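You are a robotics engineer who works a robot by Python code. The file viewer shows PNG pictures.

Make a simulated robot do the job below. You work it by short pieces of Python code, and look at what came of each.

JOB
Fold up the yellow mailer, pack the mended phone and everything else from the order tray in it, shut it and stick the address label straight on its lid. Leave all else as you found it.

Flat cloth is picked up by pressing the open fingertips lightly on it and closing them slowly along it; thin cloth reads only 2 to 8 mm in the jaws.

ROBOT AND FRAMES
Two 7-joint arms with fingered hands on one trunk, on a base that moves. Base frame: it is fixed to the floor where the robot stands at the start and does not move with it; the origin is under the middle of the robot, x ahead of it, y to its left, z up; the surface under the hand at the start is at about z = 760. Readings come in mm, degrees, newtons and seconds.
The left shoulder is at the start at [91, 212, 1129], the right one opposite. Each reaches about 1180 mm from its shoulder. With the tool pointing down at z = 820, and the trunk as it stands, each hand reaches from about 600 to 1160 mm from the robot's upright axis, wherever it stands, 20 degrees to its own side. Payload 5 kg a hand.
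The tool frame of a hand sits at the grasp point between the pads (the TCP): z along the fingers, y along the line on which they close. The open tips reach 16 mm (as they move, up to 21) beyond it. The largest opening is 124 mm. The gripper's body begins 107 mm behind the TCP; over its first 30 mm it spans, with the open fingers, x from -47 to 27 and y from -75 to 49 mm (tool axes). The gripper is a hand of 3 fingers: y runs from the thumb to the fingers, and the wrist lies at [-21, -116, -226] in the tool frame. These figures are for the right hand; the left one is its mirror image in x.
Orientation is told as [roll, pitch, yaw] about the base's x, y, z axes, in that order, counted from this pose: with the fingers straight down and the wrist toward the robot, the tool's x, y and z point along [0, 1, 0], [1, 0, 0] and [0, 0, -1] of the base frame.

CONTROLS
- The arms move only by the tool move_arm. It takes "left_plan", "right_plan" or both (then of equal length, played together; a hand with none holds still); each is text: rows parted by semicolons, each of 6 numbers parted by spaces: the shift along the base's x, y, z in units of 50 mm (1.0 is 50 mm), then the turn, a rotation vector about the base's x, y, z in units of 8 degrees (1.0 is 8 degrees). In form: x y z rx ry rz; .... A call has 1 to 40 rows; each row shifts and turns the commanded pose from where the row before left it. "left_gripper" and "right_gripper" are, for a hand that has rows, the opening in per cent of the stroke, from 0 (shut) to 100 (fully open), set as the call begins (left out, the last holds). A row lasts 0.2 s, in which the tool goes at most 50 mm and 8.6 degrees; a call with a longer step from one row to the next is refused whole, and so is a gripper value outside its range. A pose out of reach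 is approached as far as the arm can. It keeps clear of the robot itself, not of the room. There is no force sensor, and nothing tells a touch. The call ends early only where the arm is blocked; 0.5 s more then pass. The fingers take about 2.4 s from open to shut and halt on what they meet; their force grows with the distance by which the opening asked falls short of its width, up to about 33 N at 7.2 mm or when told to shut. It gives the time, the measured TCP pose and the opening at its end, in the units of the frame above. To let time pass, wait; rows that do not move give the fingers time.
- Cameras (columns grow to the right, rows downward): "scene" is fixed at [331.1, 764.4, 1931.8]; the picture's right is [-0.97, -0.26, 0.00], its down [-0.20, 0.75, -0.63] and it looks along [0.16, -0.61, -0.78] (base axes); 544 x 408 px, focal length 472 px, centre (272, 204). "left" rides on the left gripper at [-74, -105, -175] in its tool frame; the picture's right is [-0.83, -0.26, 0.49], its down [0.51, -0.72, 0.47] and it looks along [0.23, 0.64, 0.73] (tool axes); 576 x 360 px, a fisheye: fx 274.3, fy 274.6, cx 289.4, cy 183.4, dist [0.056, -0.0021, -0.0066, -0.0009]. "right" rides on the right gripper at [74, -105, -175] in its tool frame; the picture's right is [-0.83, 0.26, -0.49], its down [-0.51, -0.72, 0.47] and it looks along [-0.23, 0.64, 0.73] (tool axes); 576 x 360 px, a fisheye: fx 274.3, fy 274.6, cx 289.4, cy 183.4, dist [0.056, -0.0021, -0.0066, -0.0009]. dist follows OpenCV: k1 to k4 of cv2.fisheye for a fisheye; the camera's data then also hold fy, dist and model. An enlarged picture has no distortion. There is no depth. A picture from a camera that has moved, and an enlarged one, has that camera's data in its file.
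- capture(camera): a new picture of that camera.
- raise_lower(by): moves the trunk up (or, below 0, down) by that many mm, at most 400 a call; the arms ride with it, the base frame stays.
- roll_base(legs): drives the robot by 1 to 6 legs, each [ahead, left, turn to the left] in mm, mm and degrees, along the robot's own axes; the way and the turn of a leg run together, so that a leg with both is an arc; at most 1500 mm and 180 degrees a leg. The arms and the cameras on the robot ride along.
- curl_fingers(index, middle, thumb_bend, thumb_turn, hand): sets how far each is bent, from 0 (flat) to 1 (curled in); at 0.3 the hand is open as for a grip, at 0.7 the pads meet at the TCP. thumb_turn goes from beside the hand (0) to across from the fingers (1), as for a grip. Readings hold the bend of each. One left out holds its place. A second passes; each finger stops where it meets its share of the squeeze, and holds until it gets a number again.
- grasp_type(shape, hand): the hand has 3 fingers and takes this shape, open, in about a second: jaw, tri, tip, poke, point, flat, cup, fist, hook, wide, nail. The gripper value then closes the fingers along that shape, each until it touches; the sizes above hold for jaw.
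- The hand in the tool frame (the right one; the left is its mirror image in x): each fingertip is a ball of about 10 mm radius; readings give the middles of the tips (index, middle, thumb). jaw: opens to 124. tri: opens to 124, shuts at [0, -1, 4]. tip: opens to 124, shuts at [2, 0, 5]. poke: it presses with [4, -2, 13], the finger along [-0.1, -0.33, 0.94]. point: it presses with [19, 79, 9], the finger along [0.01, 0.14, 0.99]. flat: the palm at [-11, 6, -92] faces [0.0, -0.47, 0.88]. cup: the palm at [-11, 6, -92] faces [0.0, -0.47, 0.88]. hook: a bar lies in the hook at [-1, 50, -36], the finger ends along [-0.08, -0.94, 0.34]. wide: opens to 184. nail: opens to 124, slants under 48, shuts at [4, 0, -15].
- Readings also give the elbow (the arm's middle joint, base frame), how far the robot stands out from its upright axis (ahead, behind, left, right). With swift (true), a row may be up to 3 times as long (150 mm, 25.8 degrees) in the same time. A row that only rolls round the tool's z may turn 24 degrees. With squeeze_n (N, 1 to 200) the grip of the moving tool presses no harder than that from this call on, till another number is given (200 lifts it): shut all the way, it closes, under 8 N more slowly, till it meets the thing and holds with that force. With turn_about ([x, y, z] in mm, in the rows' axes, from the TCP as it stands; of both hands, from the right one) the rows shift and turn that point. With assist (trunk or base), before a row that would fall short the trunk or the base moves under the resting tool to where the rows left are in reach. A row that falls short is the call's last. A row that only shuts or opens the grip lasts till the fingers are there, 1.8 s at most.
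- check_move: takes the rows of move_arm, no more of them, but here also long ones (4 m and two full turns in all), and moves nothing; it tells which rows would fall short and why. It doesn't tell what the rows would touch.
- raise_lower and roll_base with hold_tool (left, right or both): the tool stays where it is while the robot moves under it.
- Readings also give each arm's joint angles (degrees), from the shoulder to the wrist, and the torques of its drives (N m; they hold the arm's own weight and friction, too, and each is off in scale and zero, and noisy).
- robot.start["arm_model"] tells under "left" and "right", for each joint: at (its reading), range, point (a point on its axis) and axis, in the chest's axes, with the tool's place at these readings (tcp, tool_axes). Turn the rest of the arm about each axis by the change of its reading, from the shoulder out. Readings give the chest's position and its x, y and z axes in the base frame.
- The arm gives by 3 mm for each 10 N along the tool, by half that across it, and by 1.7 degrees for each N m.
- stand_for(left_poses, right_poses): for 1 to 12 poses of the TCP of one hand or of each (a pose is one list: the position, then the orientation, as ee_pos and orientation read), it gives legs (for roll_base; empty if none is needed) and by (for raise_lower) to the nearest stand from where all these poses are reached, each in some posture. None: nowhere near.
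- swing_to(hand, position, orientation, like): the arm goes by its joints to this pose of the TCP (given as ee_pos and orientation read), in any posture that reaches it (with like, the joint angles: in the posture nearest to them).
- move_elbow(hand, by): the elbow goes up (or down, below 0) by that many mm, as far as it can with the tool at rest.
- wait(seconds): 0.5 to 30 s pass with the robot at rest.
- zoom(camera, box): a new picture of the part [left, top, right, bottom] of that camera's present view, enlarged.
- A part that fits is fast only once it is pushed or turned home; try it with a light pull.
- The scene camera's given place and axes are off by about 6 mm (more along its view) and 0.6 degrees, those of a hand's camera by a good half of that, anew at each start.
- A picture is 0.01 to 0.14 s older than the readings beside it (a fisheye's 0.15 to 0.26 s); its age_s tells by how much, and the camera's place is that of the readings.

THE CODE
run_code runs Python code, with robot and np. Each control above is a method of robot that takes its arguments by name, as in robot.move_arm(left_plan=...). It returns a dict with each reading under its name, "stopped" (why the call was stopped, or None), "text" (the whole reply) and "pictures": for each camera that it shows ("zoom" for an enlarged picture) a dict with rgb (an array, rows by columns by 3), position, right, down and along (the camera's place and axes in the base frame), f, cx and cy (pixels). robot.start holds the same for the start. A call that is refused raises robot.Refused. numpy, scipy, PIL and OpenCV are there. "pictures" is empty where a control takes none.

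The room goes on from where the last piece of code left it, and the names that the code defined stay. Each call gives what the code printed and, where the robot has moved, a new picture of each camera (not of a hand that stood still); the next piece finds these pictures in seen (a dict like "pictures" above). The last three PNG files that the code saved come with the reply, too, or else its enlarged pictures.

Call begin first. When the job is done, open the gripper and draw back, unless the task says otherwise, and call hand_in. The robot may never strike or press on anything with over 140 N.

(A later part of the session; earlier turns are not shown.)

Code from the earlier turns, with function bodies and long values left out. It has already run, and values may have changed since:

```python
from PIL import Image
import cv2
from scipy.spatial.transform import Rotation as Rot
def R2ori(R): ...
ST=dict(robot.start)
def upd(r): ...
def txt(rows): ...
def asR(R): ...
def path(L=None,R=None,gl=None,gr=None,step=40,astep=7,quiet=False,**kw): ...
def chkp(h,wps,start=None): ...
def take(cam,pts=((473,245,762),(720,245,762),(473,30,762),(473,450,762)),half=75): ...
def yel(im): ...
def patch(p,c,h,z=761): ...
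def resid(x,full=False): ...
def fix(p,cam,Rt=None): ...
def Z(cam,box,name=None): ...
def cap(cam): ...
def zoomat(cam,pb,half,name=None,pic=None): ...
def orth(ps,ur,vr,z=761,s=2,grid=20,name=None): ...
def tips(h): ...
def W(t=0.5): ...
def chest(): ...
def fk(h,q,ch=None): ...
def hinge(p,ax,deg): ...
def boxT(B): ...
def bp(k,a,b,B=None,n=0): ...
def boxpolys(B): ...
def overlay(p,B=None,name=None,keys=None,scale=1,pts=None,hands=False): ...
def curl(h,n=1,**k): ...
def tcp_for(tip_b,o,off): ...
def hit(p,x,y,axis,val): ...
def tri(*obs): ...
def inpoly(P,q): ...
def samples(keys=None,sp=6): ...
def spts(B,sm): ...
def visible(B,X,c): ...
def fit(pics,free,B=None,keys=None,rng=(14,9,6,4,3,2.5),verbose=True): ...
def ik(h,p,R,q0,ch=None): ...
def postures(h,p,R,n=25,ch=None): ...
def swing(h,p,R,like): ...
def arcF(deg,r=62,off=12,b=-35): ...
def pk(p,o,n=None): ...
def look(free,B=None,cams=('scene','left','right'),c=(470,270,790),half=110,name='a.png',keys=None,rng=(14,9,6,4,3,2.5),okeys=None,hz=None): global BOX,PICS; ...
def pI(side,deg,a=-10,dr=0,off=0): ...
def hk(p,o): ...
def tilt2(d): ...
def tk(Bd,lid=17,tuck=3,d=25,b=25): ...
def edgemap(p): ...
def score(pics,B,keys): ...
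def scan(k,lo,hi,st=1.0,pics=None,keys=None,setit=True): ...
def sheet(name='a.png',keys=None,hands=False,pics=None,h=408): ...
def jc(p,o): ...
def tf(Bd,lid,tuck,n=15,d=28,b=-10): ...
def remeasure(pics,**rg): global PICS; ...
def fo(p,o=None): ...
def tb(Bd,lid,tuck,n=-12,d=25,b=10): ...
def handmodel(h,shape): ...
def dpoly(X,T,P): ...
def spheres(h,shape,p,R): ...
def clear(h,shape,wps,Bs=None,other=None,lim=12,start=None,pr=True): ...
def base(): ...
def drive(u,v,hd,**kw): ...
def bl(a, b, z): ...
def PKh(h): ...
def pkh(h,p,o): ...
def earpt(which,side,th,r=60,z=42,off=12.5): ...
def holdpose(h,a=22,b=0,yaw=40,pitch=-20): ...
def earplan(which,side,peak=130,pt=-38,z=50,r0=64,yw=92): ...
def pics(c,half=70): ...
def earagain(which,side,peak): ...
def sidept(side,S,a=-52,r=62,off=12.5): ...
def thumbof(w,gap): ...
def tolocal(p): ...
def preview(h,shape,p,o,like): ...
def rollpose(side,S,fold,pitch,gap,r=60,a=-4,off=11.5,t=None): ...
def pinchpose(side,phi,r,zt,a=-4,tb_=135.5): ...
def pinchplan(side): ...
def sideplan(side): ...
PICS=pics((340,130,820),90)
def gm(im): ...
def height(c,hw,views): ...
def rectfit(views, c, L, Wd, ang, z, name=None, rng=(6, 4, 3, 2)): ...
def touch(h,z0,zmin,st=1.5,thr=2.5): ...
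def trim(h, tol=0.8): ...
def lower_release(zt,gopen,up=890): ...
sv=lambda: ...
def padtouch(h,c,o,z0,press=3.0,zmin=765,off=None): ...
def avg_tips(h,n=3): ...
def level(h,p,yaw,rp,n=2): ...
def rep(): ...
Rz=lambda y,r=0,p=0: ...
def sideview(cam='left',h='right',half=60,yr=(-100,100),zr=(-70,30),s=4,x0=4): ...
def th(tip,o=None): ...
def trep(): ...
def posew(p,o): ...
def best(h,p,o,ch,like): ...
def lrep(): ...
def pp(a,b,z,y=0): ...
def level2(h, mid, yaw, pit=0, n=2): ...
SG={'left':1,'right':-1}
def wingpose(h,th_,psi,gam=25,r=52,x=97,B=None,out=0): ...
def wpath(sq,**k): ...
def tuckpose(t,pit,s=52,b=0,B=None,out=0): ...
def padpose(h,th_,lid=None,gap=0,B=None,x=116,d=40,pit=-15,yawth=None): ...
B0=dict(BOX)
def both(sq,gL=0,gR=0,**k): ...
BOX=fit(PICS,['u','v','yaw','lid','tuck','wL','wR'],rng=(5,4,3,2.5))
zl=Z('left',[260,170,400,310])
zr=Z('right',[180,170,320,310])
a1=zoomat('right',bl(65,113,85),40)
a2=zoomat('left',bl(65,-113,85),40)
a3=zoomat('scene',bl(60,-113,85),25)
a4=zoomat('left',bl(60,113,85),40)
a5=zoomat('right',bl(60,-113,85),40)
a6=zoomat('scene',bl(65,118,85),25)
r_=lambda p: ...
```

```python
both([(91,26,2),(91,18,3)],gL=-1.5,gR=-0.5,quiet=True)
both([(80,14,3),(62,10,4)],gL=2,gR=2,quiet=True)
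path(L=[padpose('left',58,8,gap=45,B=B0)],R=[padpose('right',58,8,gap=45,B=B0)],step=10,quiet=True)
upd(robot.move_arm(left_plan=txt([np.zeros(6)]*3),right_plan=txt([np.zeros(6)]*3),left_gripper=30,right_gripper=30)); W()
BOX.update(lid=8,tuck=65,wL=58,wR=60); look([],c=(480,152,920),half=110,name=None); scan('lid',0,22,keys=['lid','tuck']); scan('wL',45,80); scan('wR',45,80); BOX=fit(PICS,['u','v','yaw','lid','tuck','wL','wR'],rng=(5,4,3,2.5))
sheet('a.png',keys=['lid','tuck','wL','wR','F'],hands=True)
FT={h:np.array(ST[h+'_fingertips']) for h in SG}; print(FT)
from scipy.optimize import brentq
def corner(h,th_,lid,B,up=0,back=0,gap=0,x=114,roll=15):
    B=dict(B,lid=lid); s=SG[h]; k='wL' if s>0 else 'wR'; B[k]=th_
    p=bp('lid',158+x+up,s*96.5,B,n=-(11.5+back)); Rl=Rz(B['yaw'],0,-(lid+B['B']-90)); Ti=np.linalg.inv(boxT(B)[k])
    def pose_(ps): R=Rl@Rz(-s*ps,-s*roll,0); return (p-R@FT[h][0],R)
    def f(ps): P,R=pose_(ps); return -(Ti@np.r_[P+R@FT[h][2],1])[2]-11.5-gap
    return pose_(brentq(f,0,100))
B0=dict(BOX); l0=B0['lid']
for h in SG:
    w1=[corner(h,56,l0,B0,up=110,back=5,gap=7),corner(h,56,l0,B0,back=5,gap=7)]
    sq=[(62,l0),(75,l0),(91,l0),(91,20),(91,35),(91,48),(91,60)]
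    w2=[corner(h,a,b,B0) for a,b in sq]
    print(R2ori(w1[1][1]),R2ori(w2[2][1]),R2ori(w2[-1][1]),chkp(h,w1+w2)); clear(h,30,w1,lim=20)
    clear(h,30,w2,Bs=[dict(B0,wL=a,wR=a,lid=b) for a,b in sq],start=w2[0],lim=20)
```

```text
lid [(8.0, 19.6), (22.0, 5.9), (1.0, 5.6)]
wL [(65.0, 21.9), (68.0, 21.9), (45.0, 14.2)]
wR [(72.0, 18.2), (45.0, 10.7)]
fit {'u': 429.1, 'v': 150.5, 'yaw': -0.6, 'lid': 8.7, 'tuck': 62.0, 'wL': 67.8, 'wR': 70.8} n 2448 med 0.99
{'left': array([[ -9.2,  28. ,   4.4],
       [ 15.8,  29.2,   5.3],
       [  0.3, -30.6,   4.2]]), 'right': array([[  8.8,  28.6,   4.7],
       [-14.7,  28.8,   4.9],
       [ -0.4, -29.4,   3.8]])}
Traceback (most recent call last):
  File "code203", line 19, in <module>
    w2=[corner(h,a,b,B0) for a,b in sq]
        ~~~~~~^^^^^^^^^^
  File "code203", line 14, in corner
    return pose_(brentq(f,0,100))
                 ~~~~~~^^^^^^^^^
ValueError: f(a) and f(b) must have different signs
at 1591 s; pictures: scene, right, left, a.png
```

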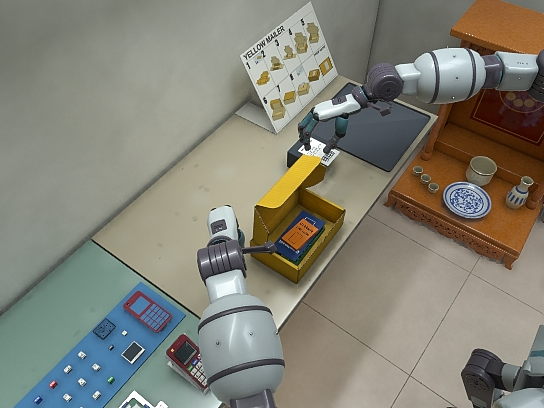

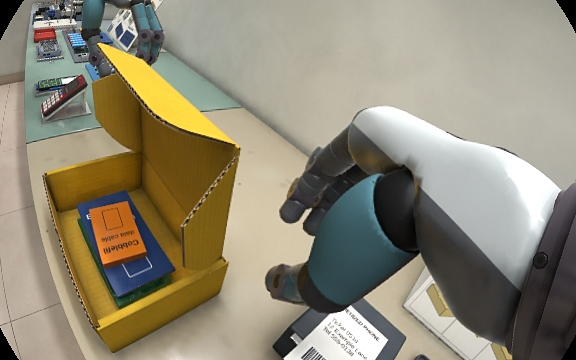

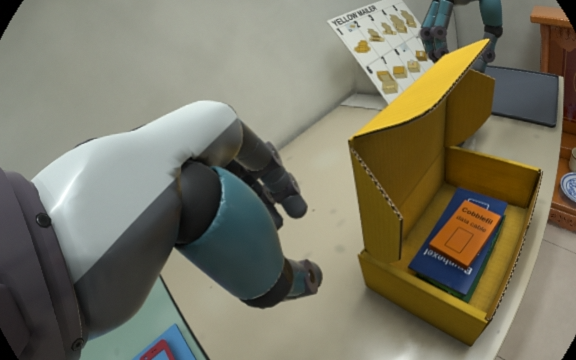

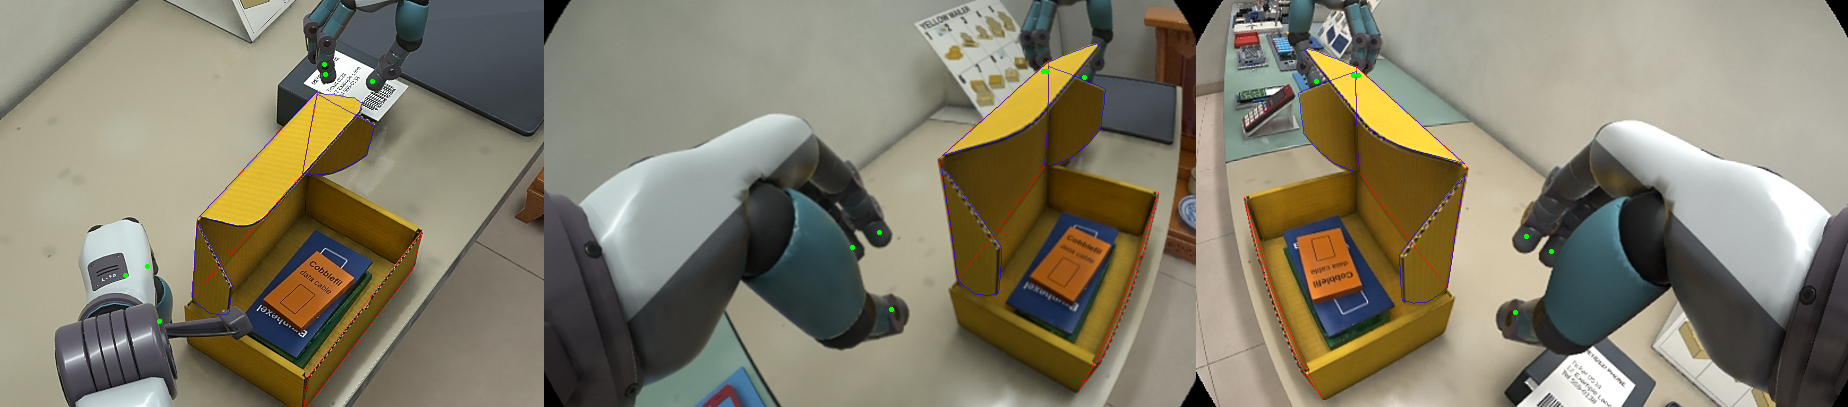

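```python
def corner(h,th_,lid,B,up=0,back=0,gap=0,x=114,roll=15,dbg=False):
    B=dict(B,lid=lid); s=SG[h]; k='wL' if s>0 else 'wR'; B[k]=th_
    p=bp('lid',158+x+up,s*96.5,B,n=-(11.5+back)); Rl=Rz(B['yaw'],0,-(lid+B['B']-90)); Ti=np.linalg.inv(boxT(B)[k])
    def pose_(ps): R=Rl@Rz(-s*ps,-s*roll,0); return (p-R@FT[h][0],R)
    def f(ps): P,R=pose_(ps); return -(Ti@np.r_[P+R@FT[h][2],1])[2]-11.5-gap
    if dbg: print([round(f(a),1) for a in range(-20,101,10)]); return
    return pose_(brentq(f,-20,90))
for a,b in ((62,l0),(91,l0),(91,60)): corner('left',a,b,B0,dbg=True); corner('right',a,b,B0,dbg=True)
print(np.round(Rz(0,0,-30),2)); print(np.round(asR([0,0,0]),2))
```

```text
[np.float64(-76.1), np.float64(-72.2), np.float64(-66.8), np.float64(-59.8), np.float64(-51.7), np.float64(-42.6), np.float64(-32.7), np.float64(-22.5), np.float64(-12.2), np.float64(-2.1), np.float64(7.5), np.float64(16.3), np.float64(24.0)]
[np.float64(36.8), np.float64(33.0), np.float64(27.6), np.float64(20.7), np.float64(12.7), np.float64(3.7), np.float64(-6.1), np.float64(-16.2), np.float64(-26.4), np.float64(-36.4), np.float64(-45.9), np.float64(-54.6), np.float64(-62.2)]
[np.float64(-84.7), np.float64(-86.0), np.float64(-85.5), np.float64(-83.1), np.float64(-79.1), np.float64(-73.5), np.float64(-66.4), np.float64(-58.2), np.float64(-49.0), np.float64(-39.1), np.float64(-28.8), np.float64(-18.5), np.float64(-8.4)]
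[np.float64(30.7), np.float64(32.0), np.float64(31.5), np.float64(29.2), np.float64(25.2), np.float64(19.6), np.float64(12.6), np.float64(4.5), np.float64(-4.6), np.float64(-14.4), np.float64(-24.6), np.float64(-34.8), np.float64(-44.8)]
[np.float64(-84.7), np.float64(-86.0), np.float64(-85.5), np.float64(-83.1), np.float64(-79.1), np.float64(-73.5), np.float64(-66.4), np.float64(-58.2), np.float64(-49.0), np.float64(-39.1), np.float64(-28.8), np.float64(-18.5), np.float64(-8.4)]
[np.float64(30.7), np.float64(32.0), np.float64(31.5), np.float64(29.2), np.float64(25.2), np.float64(19.6), np.float64(12.6), np.float64(4.5), np.float64(-4.6), np.float64(-14.4), np.float64(-24.6), np.float64(-34.8), np.float64(-44.8)]
[[ 0.   0.9  0.5]
 [ 1.   0.   0. ]
 [ 0.   0.5 -0.9]]
[[ 0.  1.  0.]
 [ 1.  0.  0.]
 [ 0.  0. -1.]]
at 1591 s; pictures: none, as the robot has not moved
```

```python
def corner(h,th_,lid,B,up=0,back=0,gap=0,x=114,roll=15):
    B=dict(B,lid=lid); s=SG[h]; k='wL' if s>0 else 'wR'; B[k]=th_
    p=bp('lid',158+x+up,s*96.5,B,n=-(11.5+back)); Rl=Rot.from_euler('yz',[-(lid+B['B']-90),B['yaw']],degrees=True).as_matrix(); Ti=np.linalg.inv(boxT(B)[k])
    def pose_(ps): R=Rl@Rz(-s*ps,-s*roll,0); return (p-R@FT[h][0],R)
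    def f(ps): P,R=pose_(ps); return -(Ti@np.r_[P+R@FT[h][2],1])[2]-11.5-gap
    return pose_(brentq(f,0,90))
W1={}
for h in SG:
    w1=[corner(h,67,l0,B0,up=45,back=25,gap=25),corner(h,67,l0,B0,back=5,gap=6)]; W1[h]=w1
    sq=[(70,l0),(80,l0),(91,l0),(91,20),(91,35),(91,48),(91,60)]
    w2=[corner(h,a,b,B0) for a,b in sq]
    print(R2ori(w1[1][1]),R2ori(w2[2][1]),R2ori(w2[-1][1]),chkp(h,w1+w2)); clear(h,30,w1,lim=20); clear(h,30,w1[1:],lim=20)
    clear(h,30,w2,Bs=[dict(B0,wL=a,wR=a,lid=b) for a,b in sq],start=w2[0],lim=20)
```

```text
[-11.8  -4.  -39.5] [-13.5  -4.9 -17.4] [  8.5 -52.9 -29.2] every row is in reach
clear left {'lid': (3.8, 'itip', 1), 'wL': (5.2, 'ttip', 1), 'tuck': (13.8, 'i1', 1)}
clear left {'lid': (3.8, 'itip', 0), 'wL': (4.3, 'itip', 0), 'tuck': (13.2, 'i1', 0)}
clear left {'lid': (-1.8, 'itip', 6), 'tuck': (6.3, 'i1', 2), 'wL': (-1.4, 'ttip', 2), 'SL': (19.0, 'ttip', 6), 'tL': (18.9, 'ttip', 6), 'IL': (19.2, 'ttip', 6)}
[11.8 -4.  38.6] [13.5 -4.9 16.6] [ -8.9 -52.8  28.5] every row is in reach
clear right {'lid': (3.2, 'itip', 1), 'wR': (6.8, 'ttip', 1), 'tuck': (13.1, 'i1', 1)}
clear right {'lid': (3.2, 'itip', 0), 'wR': (3.8, 'itip', 0), 'tuck': (13.0, 'i1', 0)}
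clear right {'lid': (-2.5, 'itip', 2), 'tuck': (5.7, 'i1', 6), 'wR': (-1.2, 'ttip', 2), 'SR': (18.7, 'ttip', 6), 'tR': (18.7, 'ttip', 6), 'IR': (19.0, 'ttip', 6)}
at 1591 s; pictures: scene
```

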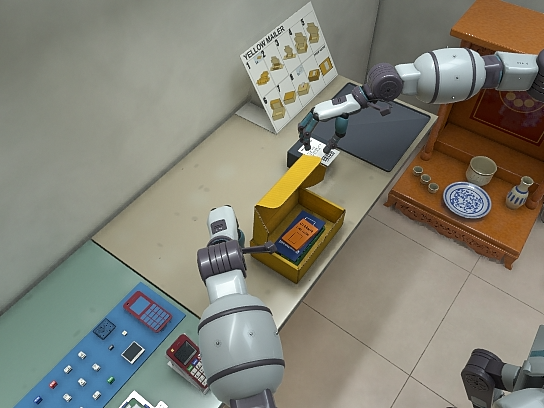

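```python
path(L=W1['left'],R=W1['right'],step=12,astep=4,quiet=True); trim('left'); trim('right')
def bothc(sq,gL=0,gR=0,**k): path(L=[corner('left',a,b,B0,gap=gL)+(n,) for a,b,n in sq],R=[corner('right',a,b,B0,gap=gR)+(n,) for a,b,n in sq],step=8,astep=5,**k)
bothc([(72,l0,3),(82,l0,3),(91,l0,3)],gL=-0.5,gR=-0.5); W()
look(['u','v','yaw','lid','tuck','wL','wR'],B=dict(B0,wL=89,wR=89),c=(480,152,920),half=110,name=None,rng=(8,6,4,3)); sheet('a.png',keys=['lid','tuck','wL','wR','F'],hands=True)
def inwing():
    for h,k in (('left','wL'),('right','wR')):
        T=np.linalg.inv(boxT(BOX)[k]); L=np.linalg.inv(boxT(BOX)['lid']); t=tips(h); print(h,'thumb on wing',(T@np.r_[t[2],1])[:3].round(1)-np.array([158,SG[h]*111.5,0]),'index on lid',(L@np.r_[t[0],1])[:3].round(1)-np.array([158,0,0]))
inwing()
```

```text
left uvz [489.9 265.8 954.6] ori [-13.2  -4.9 -17. ] err [-0.5  2.  -0.3] gap 39.4 q [120.  49. -81. 104.  70. -56.  46.] elb [  98.  711. 1114.]
right uvz [486.5  34.3 955.8] ori [13.3 -5.  16.2] err [-1.  -1.7  0.5] gap 38.6 q [ 142.   50. -111.  105.   78.  -41.   51.] elb [  81. -394. 1226.]
fit {'u': 428.3, 'v': 150.7, 'yaw': -0.6, 'lid': 12.0, 'tuck': 62.5, 'wL': 90.7, 'wR': 89.7} n 1653 med 0.87
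left thumb on wing [115.2  35.1 -12.7] index on lid [113.   98.4 -18.1]
right thumb on wing [115.6 -35.5 -11.6] index on lid [113.9 -98.1 -17.7]
at 1600 s; pictures: scene, right, left, a.png
```

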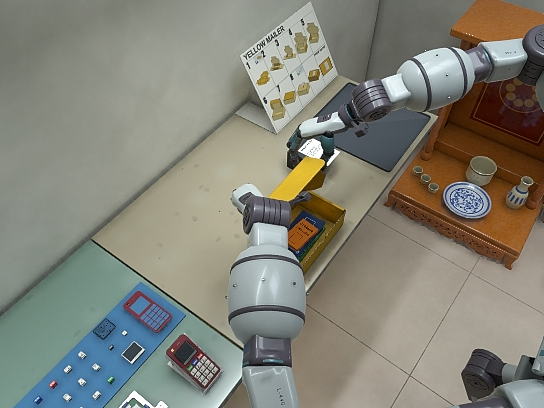

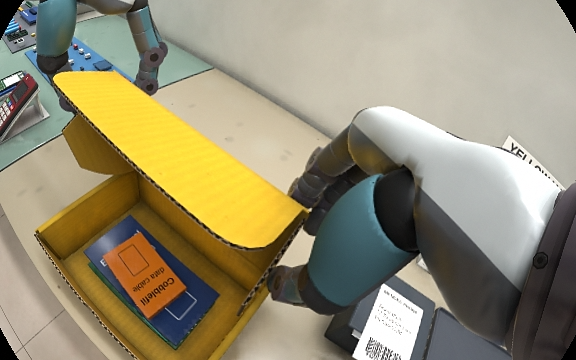

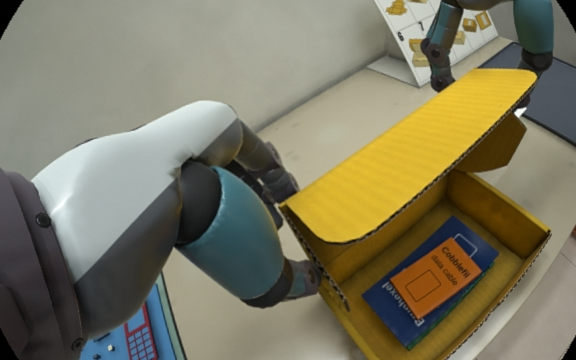

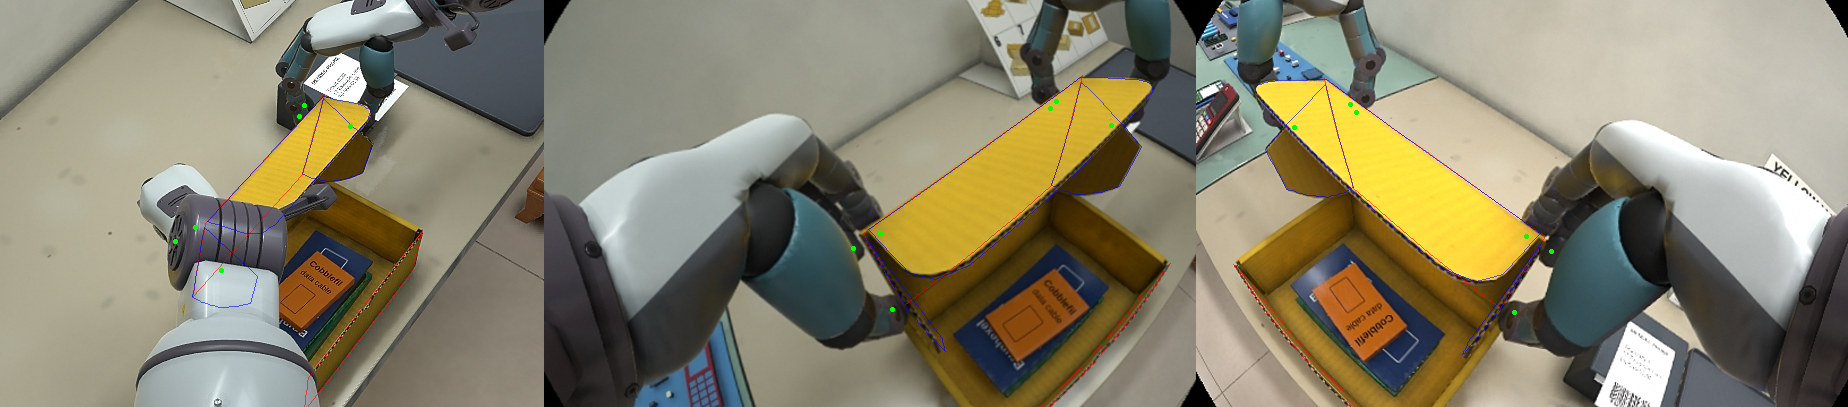

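```python
bothc([(91,18,3),(91,27,3),(91,36,3)],gL=-1.2,gR=-1.2); W()
BOX['lid']=35; look([],c=(450,152,900),half=110,name=None); scan('lid',15,42,keys=['lid','tuck','wL','wR']); BOX=fit(PICS,['u','v','yaw','lid','tuck','wL','wR'],rng=(5,4,3,2.5))
sheet('a.png',keys=['lid','tuck','wL','wR','F'],hands=True); inwing()
```

```text
left uvz [440.3 264.6 932.3] ori [ -5.4 -31.2 -18.8] err [-0.   0.6  0.7] gap 36.3 q [109.  58. -80. 124.  23. -47.  71.] elb [  33.  759. 1055.]
right uvz [435.5  37.7 932.1] ori [  5.3 -31.1  17.8] err [-1.8  0.9  0.5] gap 36.6 q [ 129.   60. -105.  125.   18.  -43.   86.] elb [  30. -447. 1142.]
lid [(35.0, 16.5), (30.0, 8.6), (26.0, 7.3)]
fit {'u': 424.7, 'v': 151.4, 'yaw': -0.9, 'lid': 34.1, 'tuck': 62.2, 'wL': 91.0, 'wR': 91.7} n 1775 med 0.95
left thumb on wing [109.8  42.3  -9.8] index on lid [112.5  96.3 -11.4]
right thumb on wing [110.5 -42.9 -10.4] index on lid [113.3 -95.9 -11.1]
at 1602 s; pictures: scene, right, left, a.png
```

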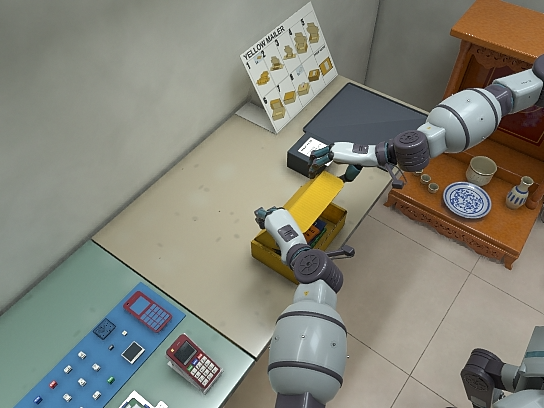

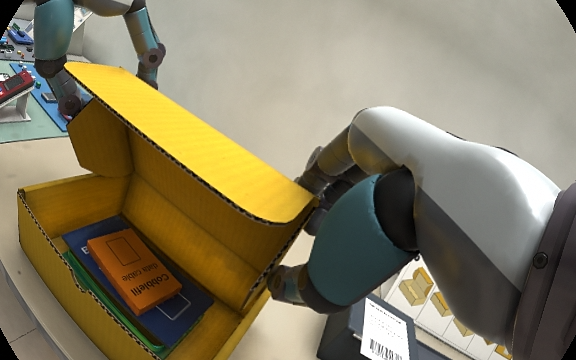

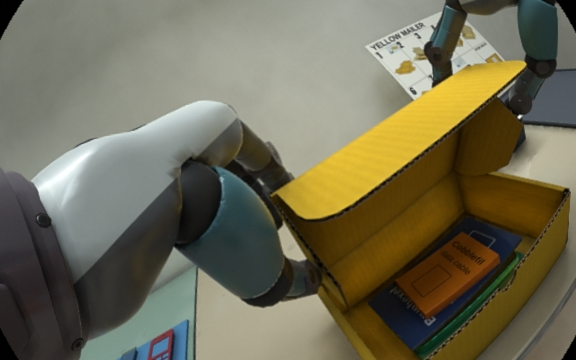

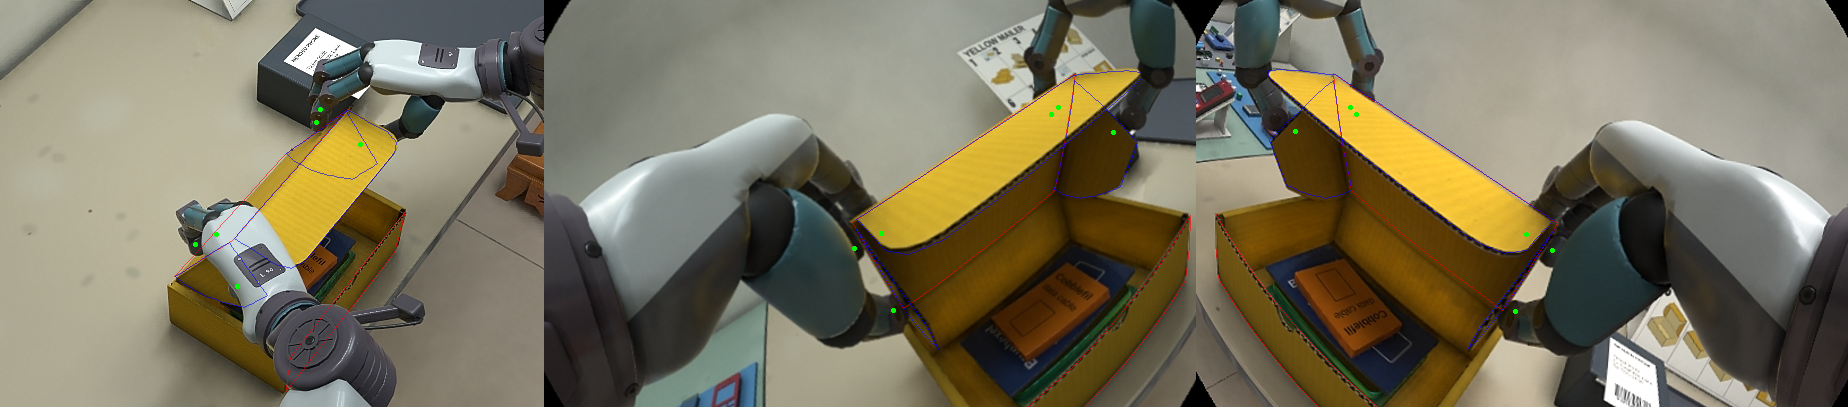

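```python
B0=dict(B0,u=B0['u']-2)
bothc([(91,44,3),(91,52,3),(90,60,3)],gL=-1.0,gR=-1.0); W()
BOX['lid']=59; look([],c=(420,152,870),half=100,name=None); scan('lid',45,66,keys=['lid','tuck','wL','wR']); BOX=fit(PICS,['u','v','yaw','lid','tuck','wL','wR','F'],rng=(5,4,3,2.5))
sheet('a.png',keys=['lid','tuck','wL','wR','F'],hands=True); inwing()
```

```text
left uvz [406.9 265.7 895.1] ori [  8.1 -53.  -28.5] err [-0.9  0.9  0.8] gap 38.2 q [ 85.  59. -73. 128. -28. -45.  88.] elb [-23. 765. 965.]
right uvz [403.   35.4 893.8] ori [ -8.6 -53.1  28.1] err [-1.8 -1.2 -0.3] gap 32.5 q [ 107.   63. -100.  129.  -34.  -50.  103.] elb [  -3. -459. 1058.]
lid [(58.0, 17.2), (50.0, 9.6), (47.0, 8.4)]
fit {'u': 422.1, 'v': 151.8, 'yaw': -1.3, 'lid': 58.4, 'tuck': 61.8, 'wL': 92.3, 'wR': 86.6, 'F': 86.1} n 1657 med 0.75
left thumb on wing [110.1  41.5 -11. ] index on lid [112.4  96.4 -10.6]
right thumb on wing [108.3 -40.9 -11.7] index on lid [109.9 -99.5  -9.5]
at 1605 s; pictures: scene, right, left, a.png
```

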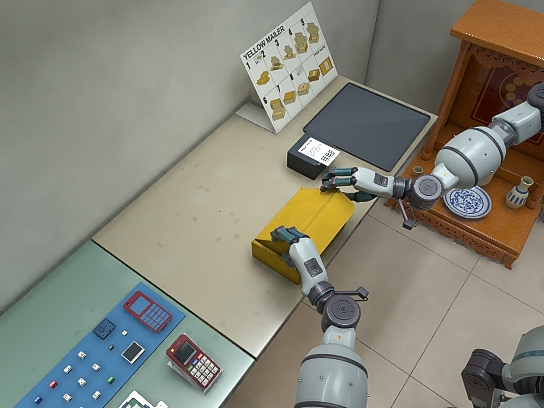

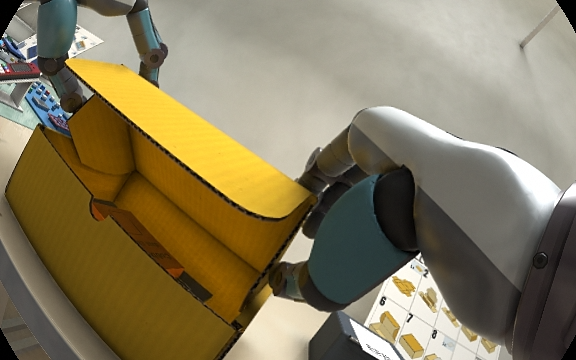

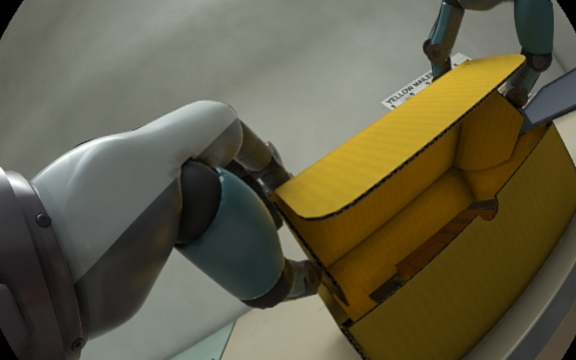

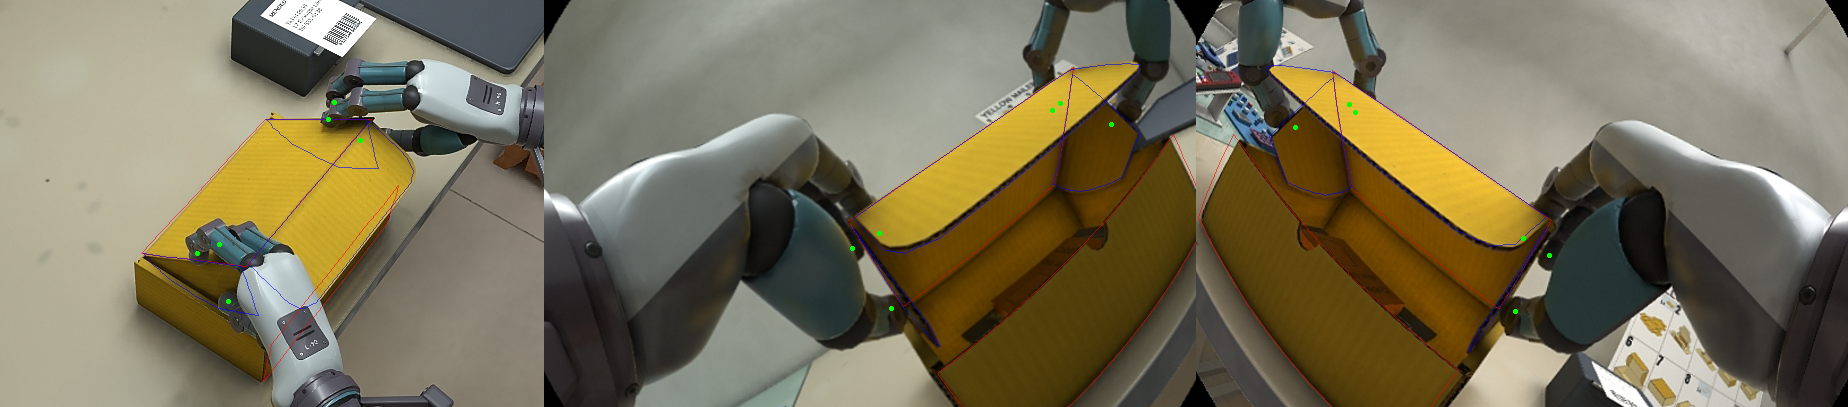

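```python
path(L=[corner('left',90,60,B0,gap=12)],R=[corner('right',90,60,B0,gap=12)],step=5,astep=3,quiet=True)
path(R=[corner('right',90,60,B0,gap=30,back=25)],step=8,quiet=True); W()
look(['u','v','yaw','B','lid','tuck','wL','wR','F'],c=(420,152,870),half=100,name=None,rng=(5,4,3,2.5)); sheet('a.png',keys=['lid','tuck','wL','wR','F','B'],hands=True)
B1=dict(BOX)
def straddle(t,lid,B,gap=0,back=0,xf=122,b=0,F=None):
    F=FT['right'] if F is None else F; B=dict(B,lid=lid,tuck=t); fo=(F[0]+F[1])/2; fo[0]=0
    p=bp('lid',158+xf,b,B,n=-(11.5+back)); Ti=np.linalg.inv(boxT(B)['tuck'])
    def pose_(pt): R=Rz(B['yaw'],0,pt); return (p-R@fo,R)
    def f(pt): P,R=pose_(pt); return -(Ti@np.r_[P+R@F[2],1])[2]-11.5-gap
    c0=-(lid+B['B']-90)+55
    return pose_(brentq(f,c0-45,c0+40))
l1=B1['lid']
wr=[([380,20,980],Rz(15,0,-25)),straddle(62,l1,B1,gap=8,back=45),straddle(62,l1,B1,gap=6,back=5)]
sq=[(63,l1),(85,l1),(105,l1),(105,l1+7),(105,l1+14)]
w2=[straddle(a,b,B1) for a,b in sq]
for (a,b),w in zip(sq,w2):
    Bx=dict(B1,lid=b,tuck=a); print(a,b,R2ori(w[1]),'thumb',tolocal(w[0]+w[1]@FT['right'][2]),'s',(np.linalg.inv(boxT(Bx)['tuck'])@np.r_[w[0]+w[1]@FT['right'][2],1])[0]-312.5,'tip',tolocal(bp('tuck',385,0,Bx)))
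print(chkp('right',wr+w2)); clear('right',30,wr,other=(30,),lim=30); print(tolocal(bp('F',-157.5,0)))
```

```text
fit {'u': 424.1, 'v': 152.4, 'yaw': -1.4, 'B': 89.4, 'lid': 54.9, 'tuck': 62.1, 'wL': 89.3, 'wR': 82.9, 'F': 86.9} n 1657 med 0.53
63 54.85 [ 0.   9.1 -1.4] thumb [-70.7  -0.4 171.6] s 21.204538835705307 tip [-111.     0.   137.9]
85 54.85 [ 0.  -2.7 -1.4] thumb [-71.5  -0.4 159.7] s 24.93398584309864 tip [-93.9   0.  116.1]
105 54.85 [  0.  -18.1  -1.4] thumb [-69.   -0.4 144.3] s 32.97760924629131 tip [-72.2  -0.  103.3]
105 61.85 [  0.  -25.1  -1.4] thumb [-75.6  -0.4 125.8] s 32.977609246291195 tip [-73.8  -0.   84.7]
105 68.85 [  0.  -32.1  -1.4] thumb [-80.   -0.4 106.6] s 32.97760924629131 tip [-73.2   0.   66. ]
every row is in reach
clear right {'lid': (4.3, 'mtip', 2), 'wR': (28.4, 'ttip', 0), 'tuck': (5.0, 'ttip', 2)}
[-82.3   0.   80.2]
at 1609 s; pictures: scene, right, left, a.png
```

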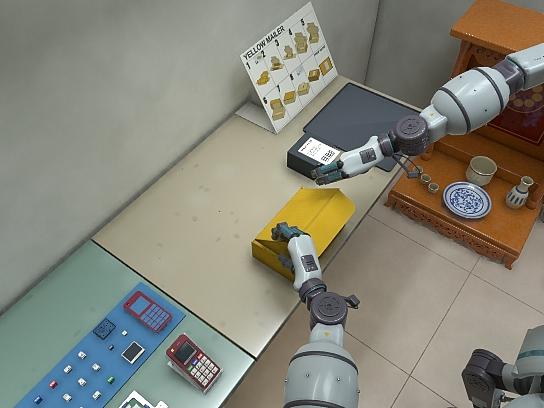

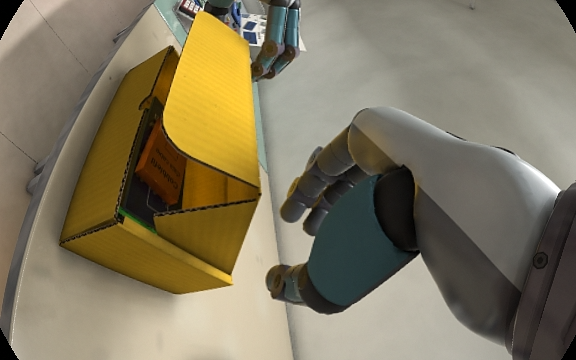

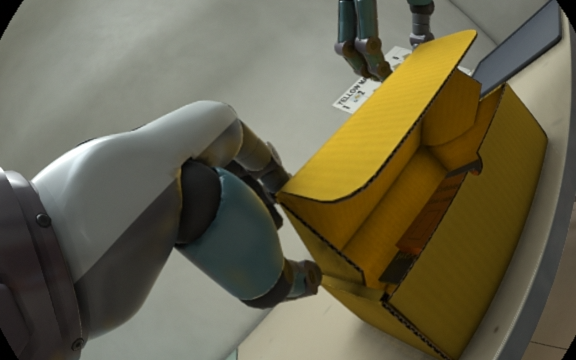

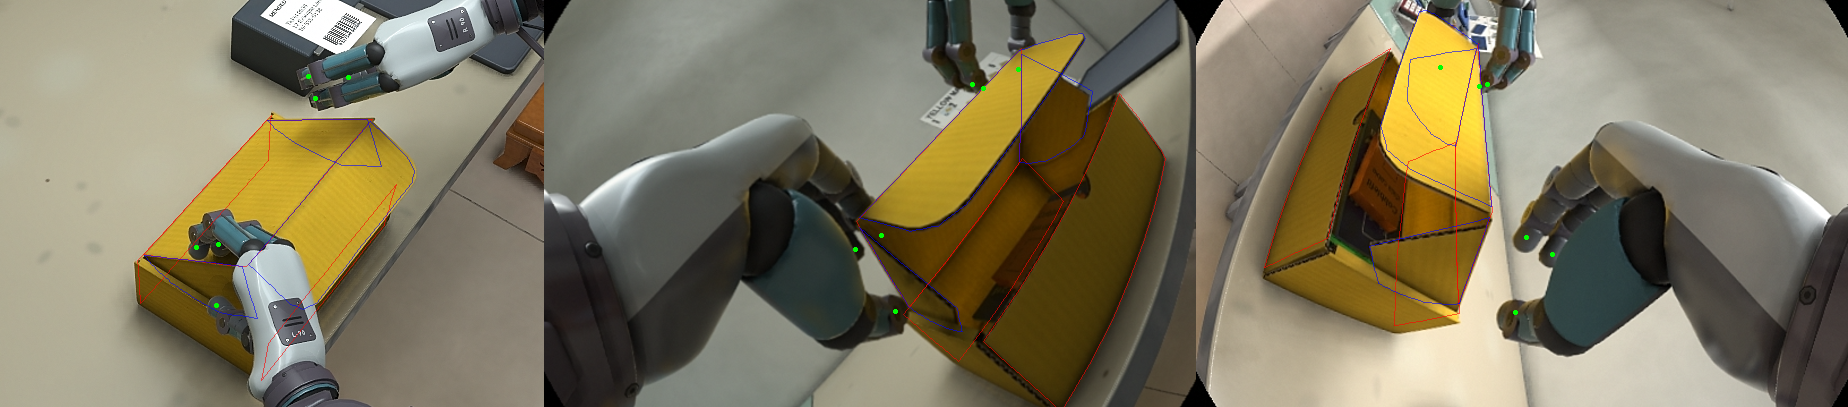

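```python
path(R=wr[:1],gr=36,step=20,quiet=True); W(1); FT['right']=np.array(ST['right_fingertips']); print(FT['right'])
path(R=[straddle(62,l1,B1,gap=8,back=45),straddle(62,l1,B1,gap=6,back=5)],step=15,quiet=True); trim('right')
path(R=[straddle(62,l1,B1,gap=4,back=-1)],step=2); W()
RLb=Rot.from_euler('z',B1['yaw'],degrees=True).as_matrix()@Rz(-86,12,0)
def backstop(gap,z=48,B=B1):
    F=np.array([[-8.5,60,5],[0,-61,4.4]]); m=F.mean(0); return (bl(78+1.5+10+gap,8,z)-RLb@m,RLb)
P,R=backstop(0); print([tolocal(P+R@np.array(f)) for f in ([-8.5,60,5],[16,60,5],[0,-61,4.4])], R[:,2])
wl=[corner('left',90,60,B0,gap=30,back=30),([450,330,960],Rz(-50,-5,-20)),(backstop(25,130)),backstop(8)]
print(chkp('left',wl)); clear('left',80,wl[1:],start=wl[0],other=(36,),lim=30)
```

```text
[[  9.2  32.6   4.3]
 [-14.5  32.4   4.7]
 [ -0.5 -32.9   3.8]]
right uvz [381.8 153.4 931.9] ori [ 0.1 10.  -1.2] err [ 3.  -0.1  1.2] gap 43.1 q [ 144.   32. -108.  112.   76.  -73.   84.] elb [ 163. -278. 1258.]
[array([ 89.6, -52.6,  46.8]), array([113.5, -51. ,  51.9]), array([89.4, 68.6, 49.2])] [ 0.2  0.  -1. ]
every row is in reach
clear left {'OTHER': (28.8, 'palm', 1), 'B': (-2.2, 't2', 2), 'lid': (-2.0, 'i1', 2), 'tuck': (26.1, 'cam', 2), 'wL': (26.5, 'cam', 2)}
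at 1619 s; pictures: scene, right
```

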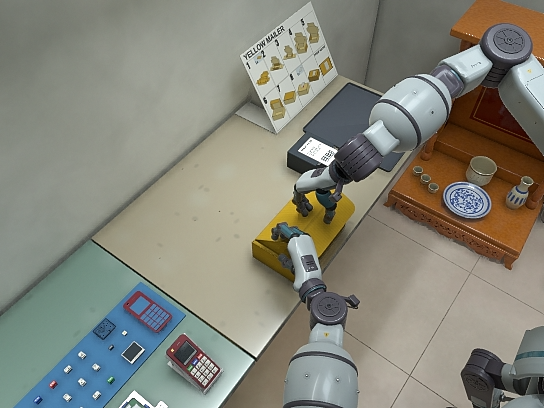

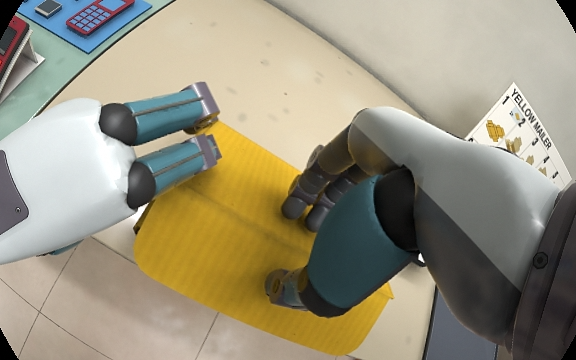

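```python
RLb=Rot.from_euler('z',B1['yaw'],degrees=True).as_matrix()@Rz(-86,-12,0)
P,R=backstop(0); print([tolocal(P+R@np.array(f)) for f in ([-8.5,60,5],[16,60,5],[0,-61,4.4])], R[:,2])
wl=[corner('left',90,60,B0,gap=30,back=30),([460,330,960],Rz(-50,-10,-20)),(backstop(25,130)),backstop(6)]
print(chkp('left',wl)); o_=clear('left',80,wl[1:],start=wl[0],other=(36,),lim=30)
assert min(v[0] for v in o_.values())>2
path(L=wl[:1],step=8,quiet=True); path(L=wl[1:3],gl=80,step=25,quiet=True); path(L=wl[3:],step=12,quiet=True); trim('left')
path(L=[backstop(0.5)],step=2); W(); print([tolocal(t) for t in tips('left')])
look(['u','v','yaw','B','lid','tuck'],c=(420,152,870),half=100,name=None,rng=(5,4,3,2.5)); sheet('a.png',keys=['lid','tuck','wL','wR','F','B'],hands=True)
```

```text
[array([ 89.5, -52.6,  48.6]), array([113.4, -51. ,  43.5]), array([89.5, 68.6, 47.4])] [-0.2 -0.  -1. ]
every row is in reach
clear left {'B': (4.9, 'itip', 2), 'lid': (8.1, 't2', 2)}
left uvz [520.8 157.3 810.4] ori [-12.    0.2 -87.4] err [ 1.4 -0.7 -1.3] gap 99.1 q [ 132.   17. -125.   59.  -22.   59.  111.] elb [ 223.  481. 1182.]
[array([ 90.9, -52.1,  46.9]), array([115.4, -50.9,  42.6]), array([92.3, 68.3, 46.8])]
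fit {'u': 421.0, 'v': 153.1, 'yaw': -0.5, 'B': 85.4, 'lid': 60.7, 'tuck': 56.2} n 525 med 1.04
at 1629 s; pictures: scene, left, a.png
```

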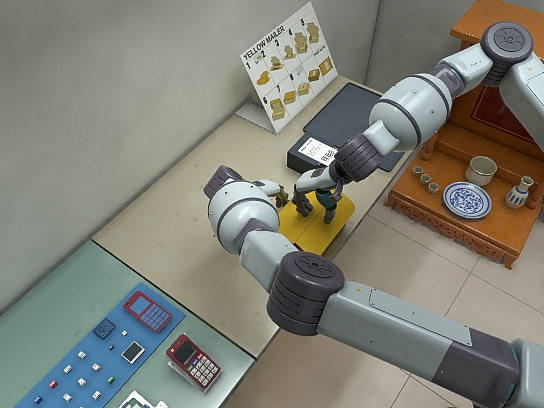

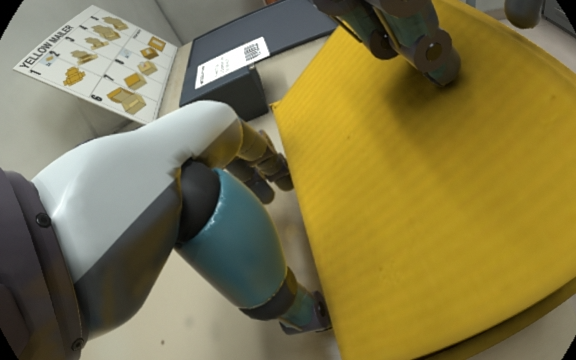

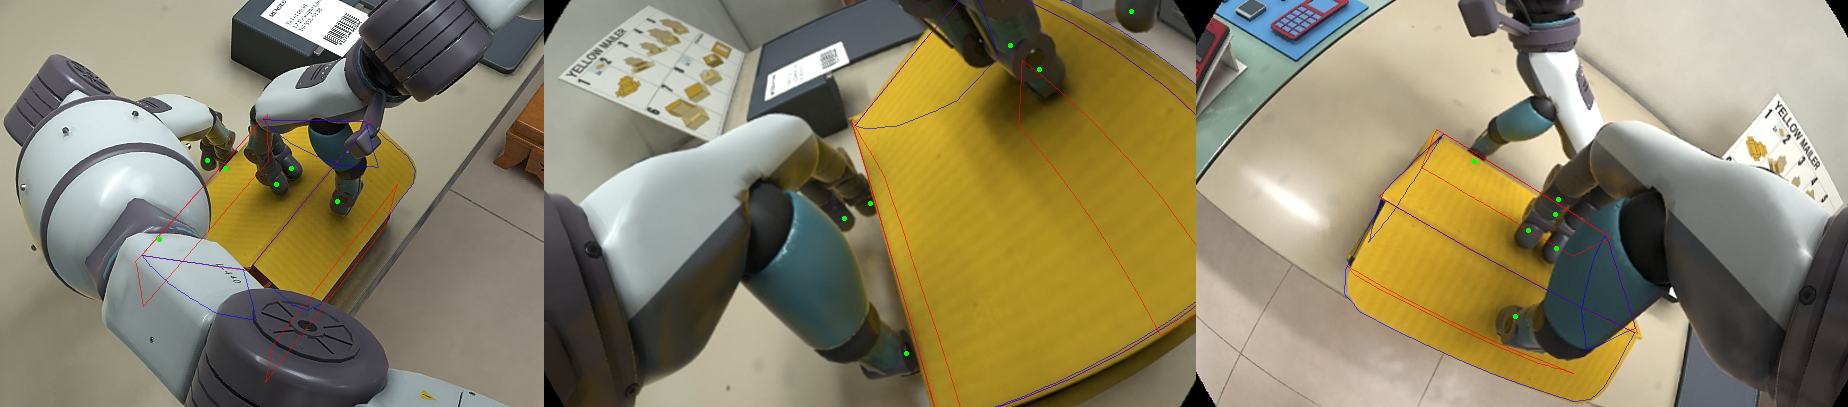

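```python
path(R=[straddle(t,l1,B1,back=-1)+(3,) for t in (66,80,93,106)],step=6,astep=4); W()
BOX.update(B1); BOX['tuck']=103
look([],c=(400,152,870),half=80,name=None); scan('tuck',75,120,keys=['tuck']); BOX=fit(PICS,['u','lid','tuck'],rng=(5,4,3,2.5))
sheet('a.png',keys=['lid','tuck','F'],hands=True); print(tolocal(bp('tuck',385,0)),[tolocal(t) for t in tips('right')])
zr=zoomat('right',bl(-75,95,95),70,'r.png')
```

```text
right uvz [379.1 154.8 911.4] ori [ -0.4 -26.3  -0.9] err [0.1 1.3 1.3] gap 44.9 q [ 140.   31. -117.  129.   26.  -85.  113.] elb [ 176. -272. 1237.]
tuck [(88.0, 4.9), (118.0, 4.2), (99.0, 4.1)]
fit {'u': 422.9, 'lid': 56.1, 'tuck': 91.2} n 424 med 0.75
[-88.3   0.  107.6] [array([-12.8,  10.4, 161.9]), array([-13. , -15.7, 161. ]), array([-72.8,   1. , 133.6])]
at 1633 s; pictures: scene, right, left, a.png, r.png
```

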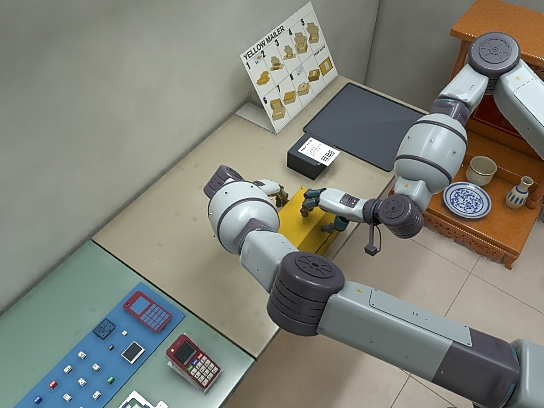

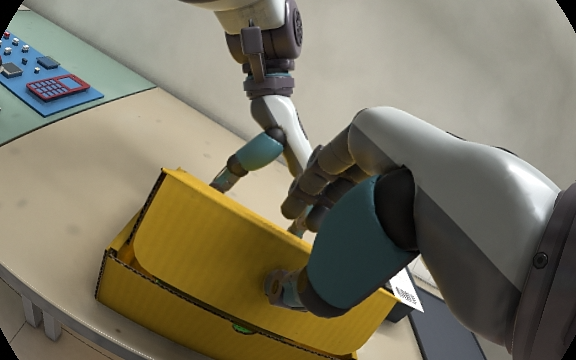

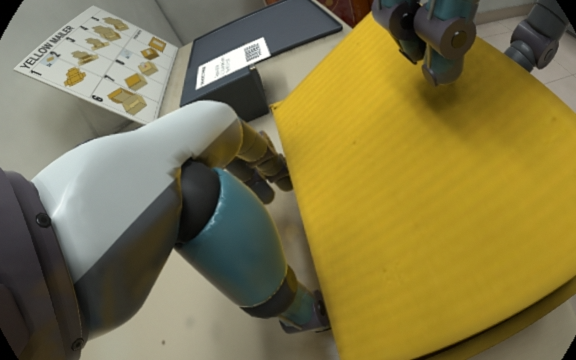

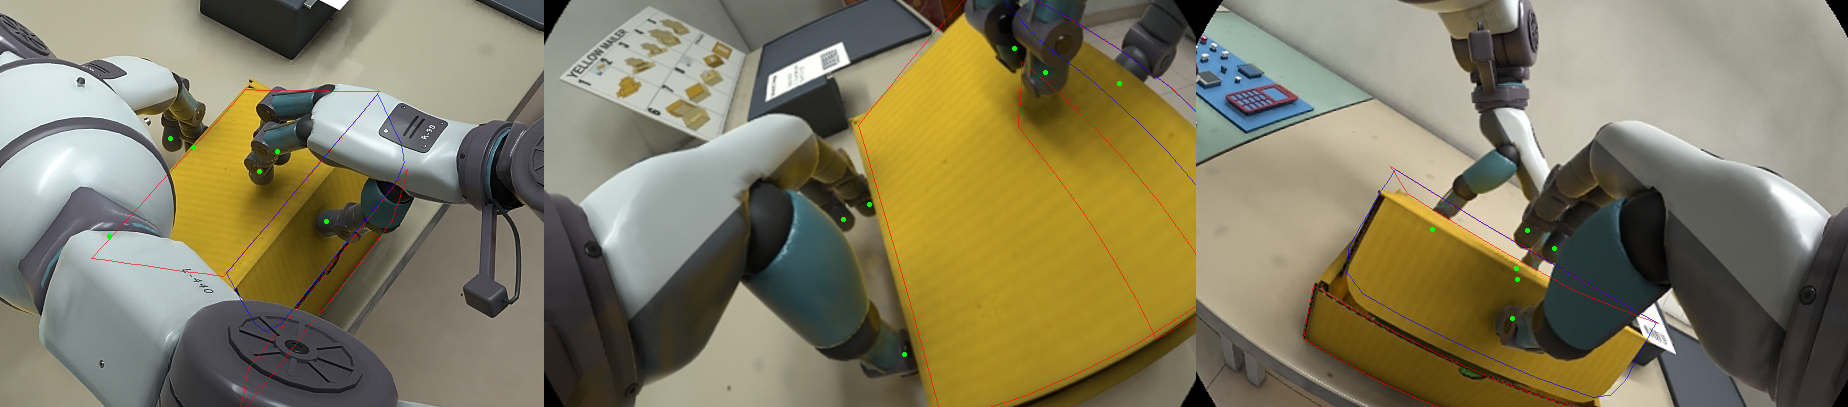

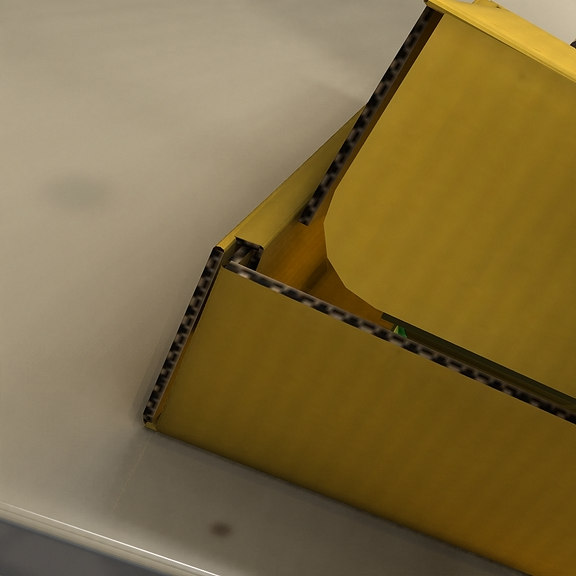

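```python
BOX.update(B1); res=[]
PZ=[PICS[0],PICS[2],zr]
for l in np.arange(56,72,1.0):
    for t in np.arange(88,114,1.5): res.append((score(PZ,dict(BOX,lid=l,tuck=t),['tuck','lid']),l,t))
res.sort(reverse=True); print(res[:5]); BOX.update(lid=res[0][1],tuck=res[0][2]); BOX=fit(PZ+[PICS[1]],['u','v','yaw','B','F','lid','tuck'],rng=(3,2.5,2.5))
print('tip',tolocal(bp('tuck',385,0)),'wall top',tolocal(bp('F',-157.5,0)),'thumb in tuck',(np.linalg.inv(boxT(BOX)['tuck'])@np.r_[tips('right')[2],1])[:3]-[312.5,0,0])
sheet('a.png',keys=['lid','tuck','F'],hands=True,pics=PZ)
z2=zoomat('right',bl(-80,0,85),50,'r.png')
```

```text
[(np.float64(13.662666522000052), np.float64(62.0), np.float64(97.0)), (np.float64(13.524274154594886), np.float64(62.0), np.float64(92.5)), (np.float64(13.358612517187375), np.float64(62.0), np.float64(95.5)), (np.float64(13.303063384938735), np.float64(62.0), np.float64(94.0)), (np.float64(13.295252698560963), np.float64(62.0), np.float64(98.5))]
fit {'u': 422.9, 'v': 150.6, 'yaw': -0.9, 'B': 89.2, 'F': 86.7, 'lid': 61.8, 'tuck': 97.2} n 830 med 0.5
tip [-82.9   0.   88.2] wall top [-82.6   0.   80.2] thumb in tuck [26.6  3.4 -7.3]
at 1633 s; pictures: a.png, r.png
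```

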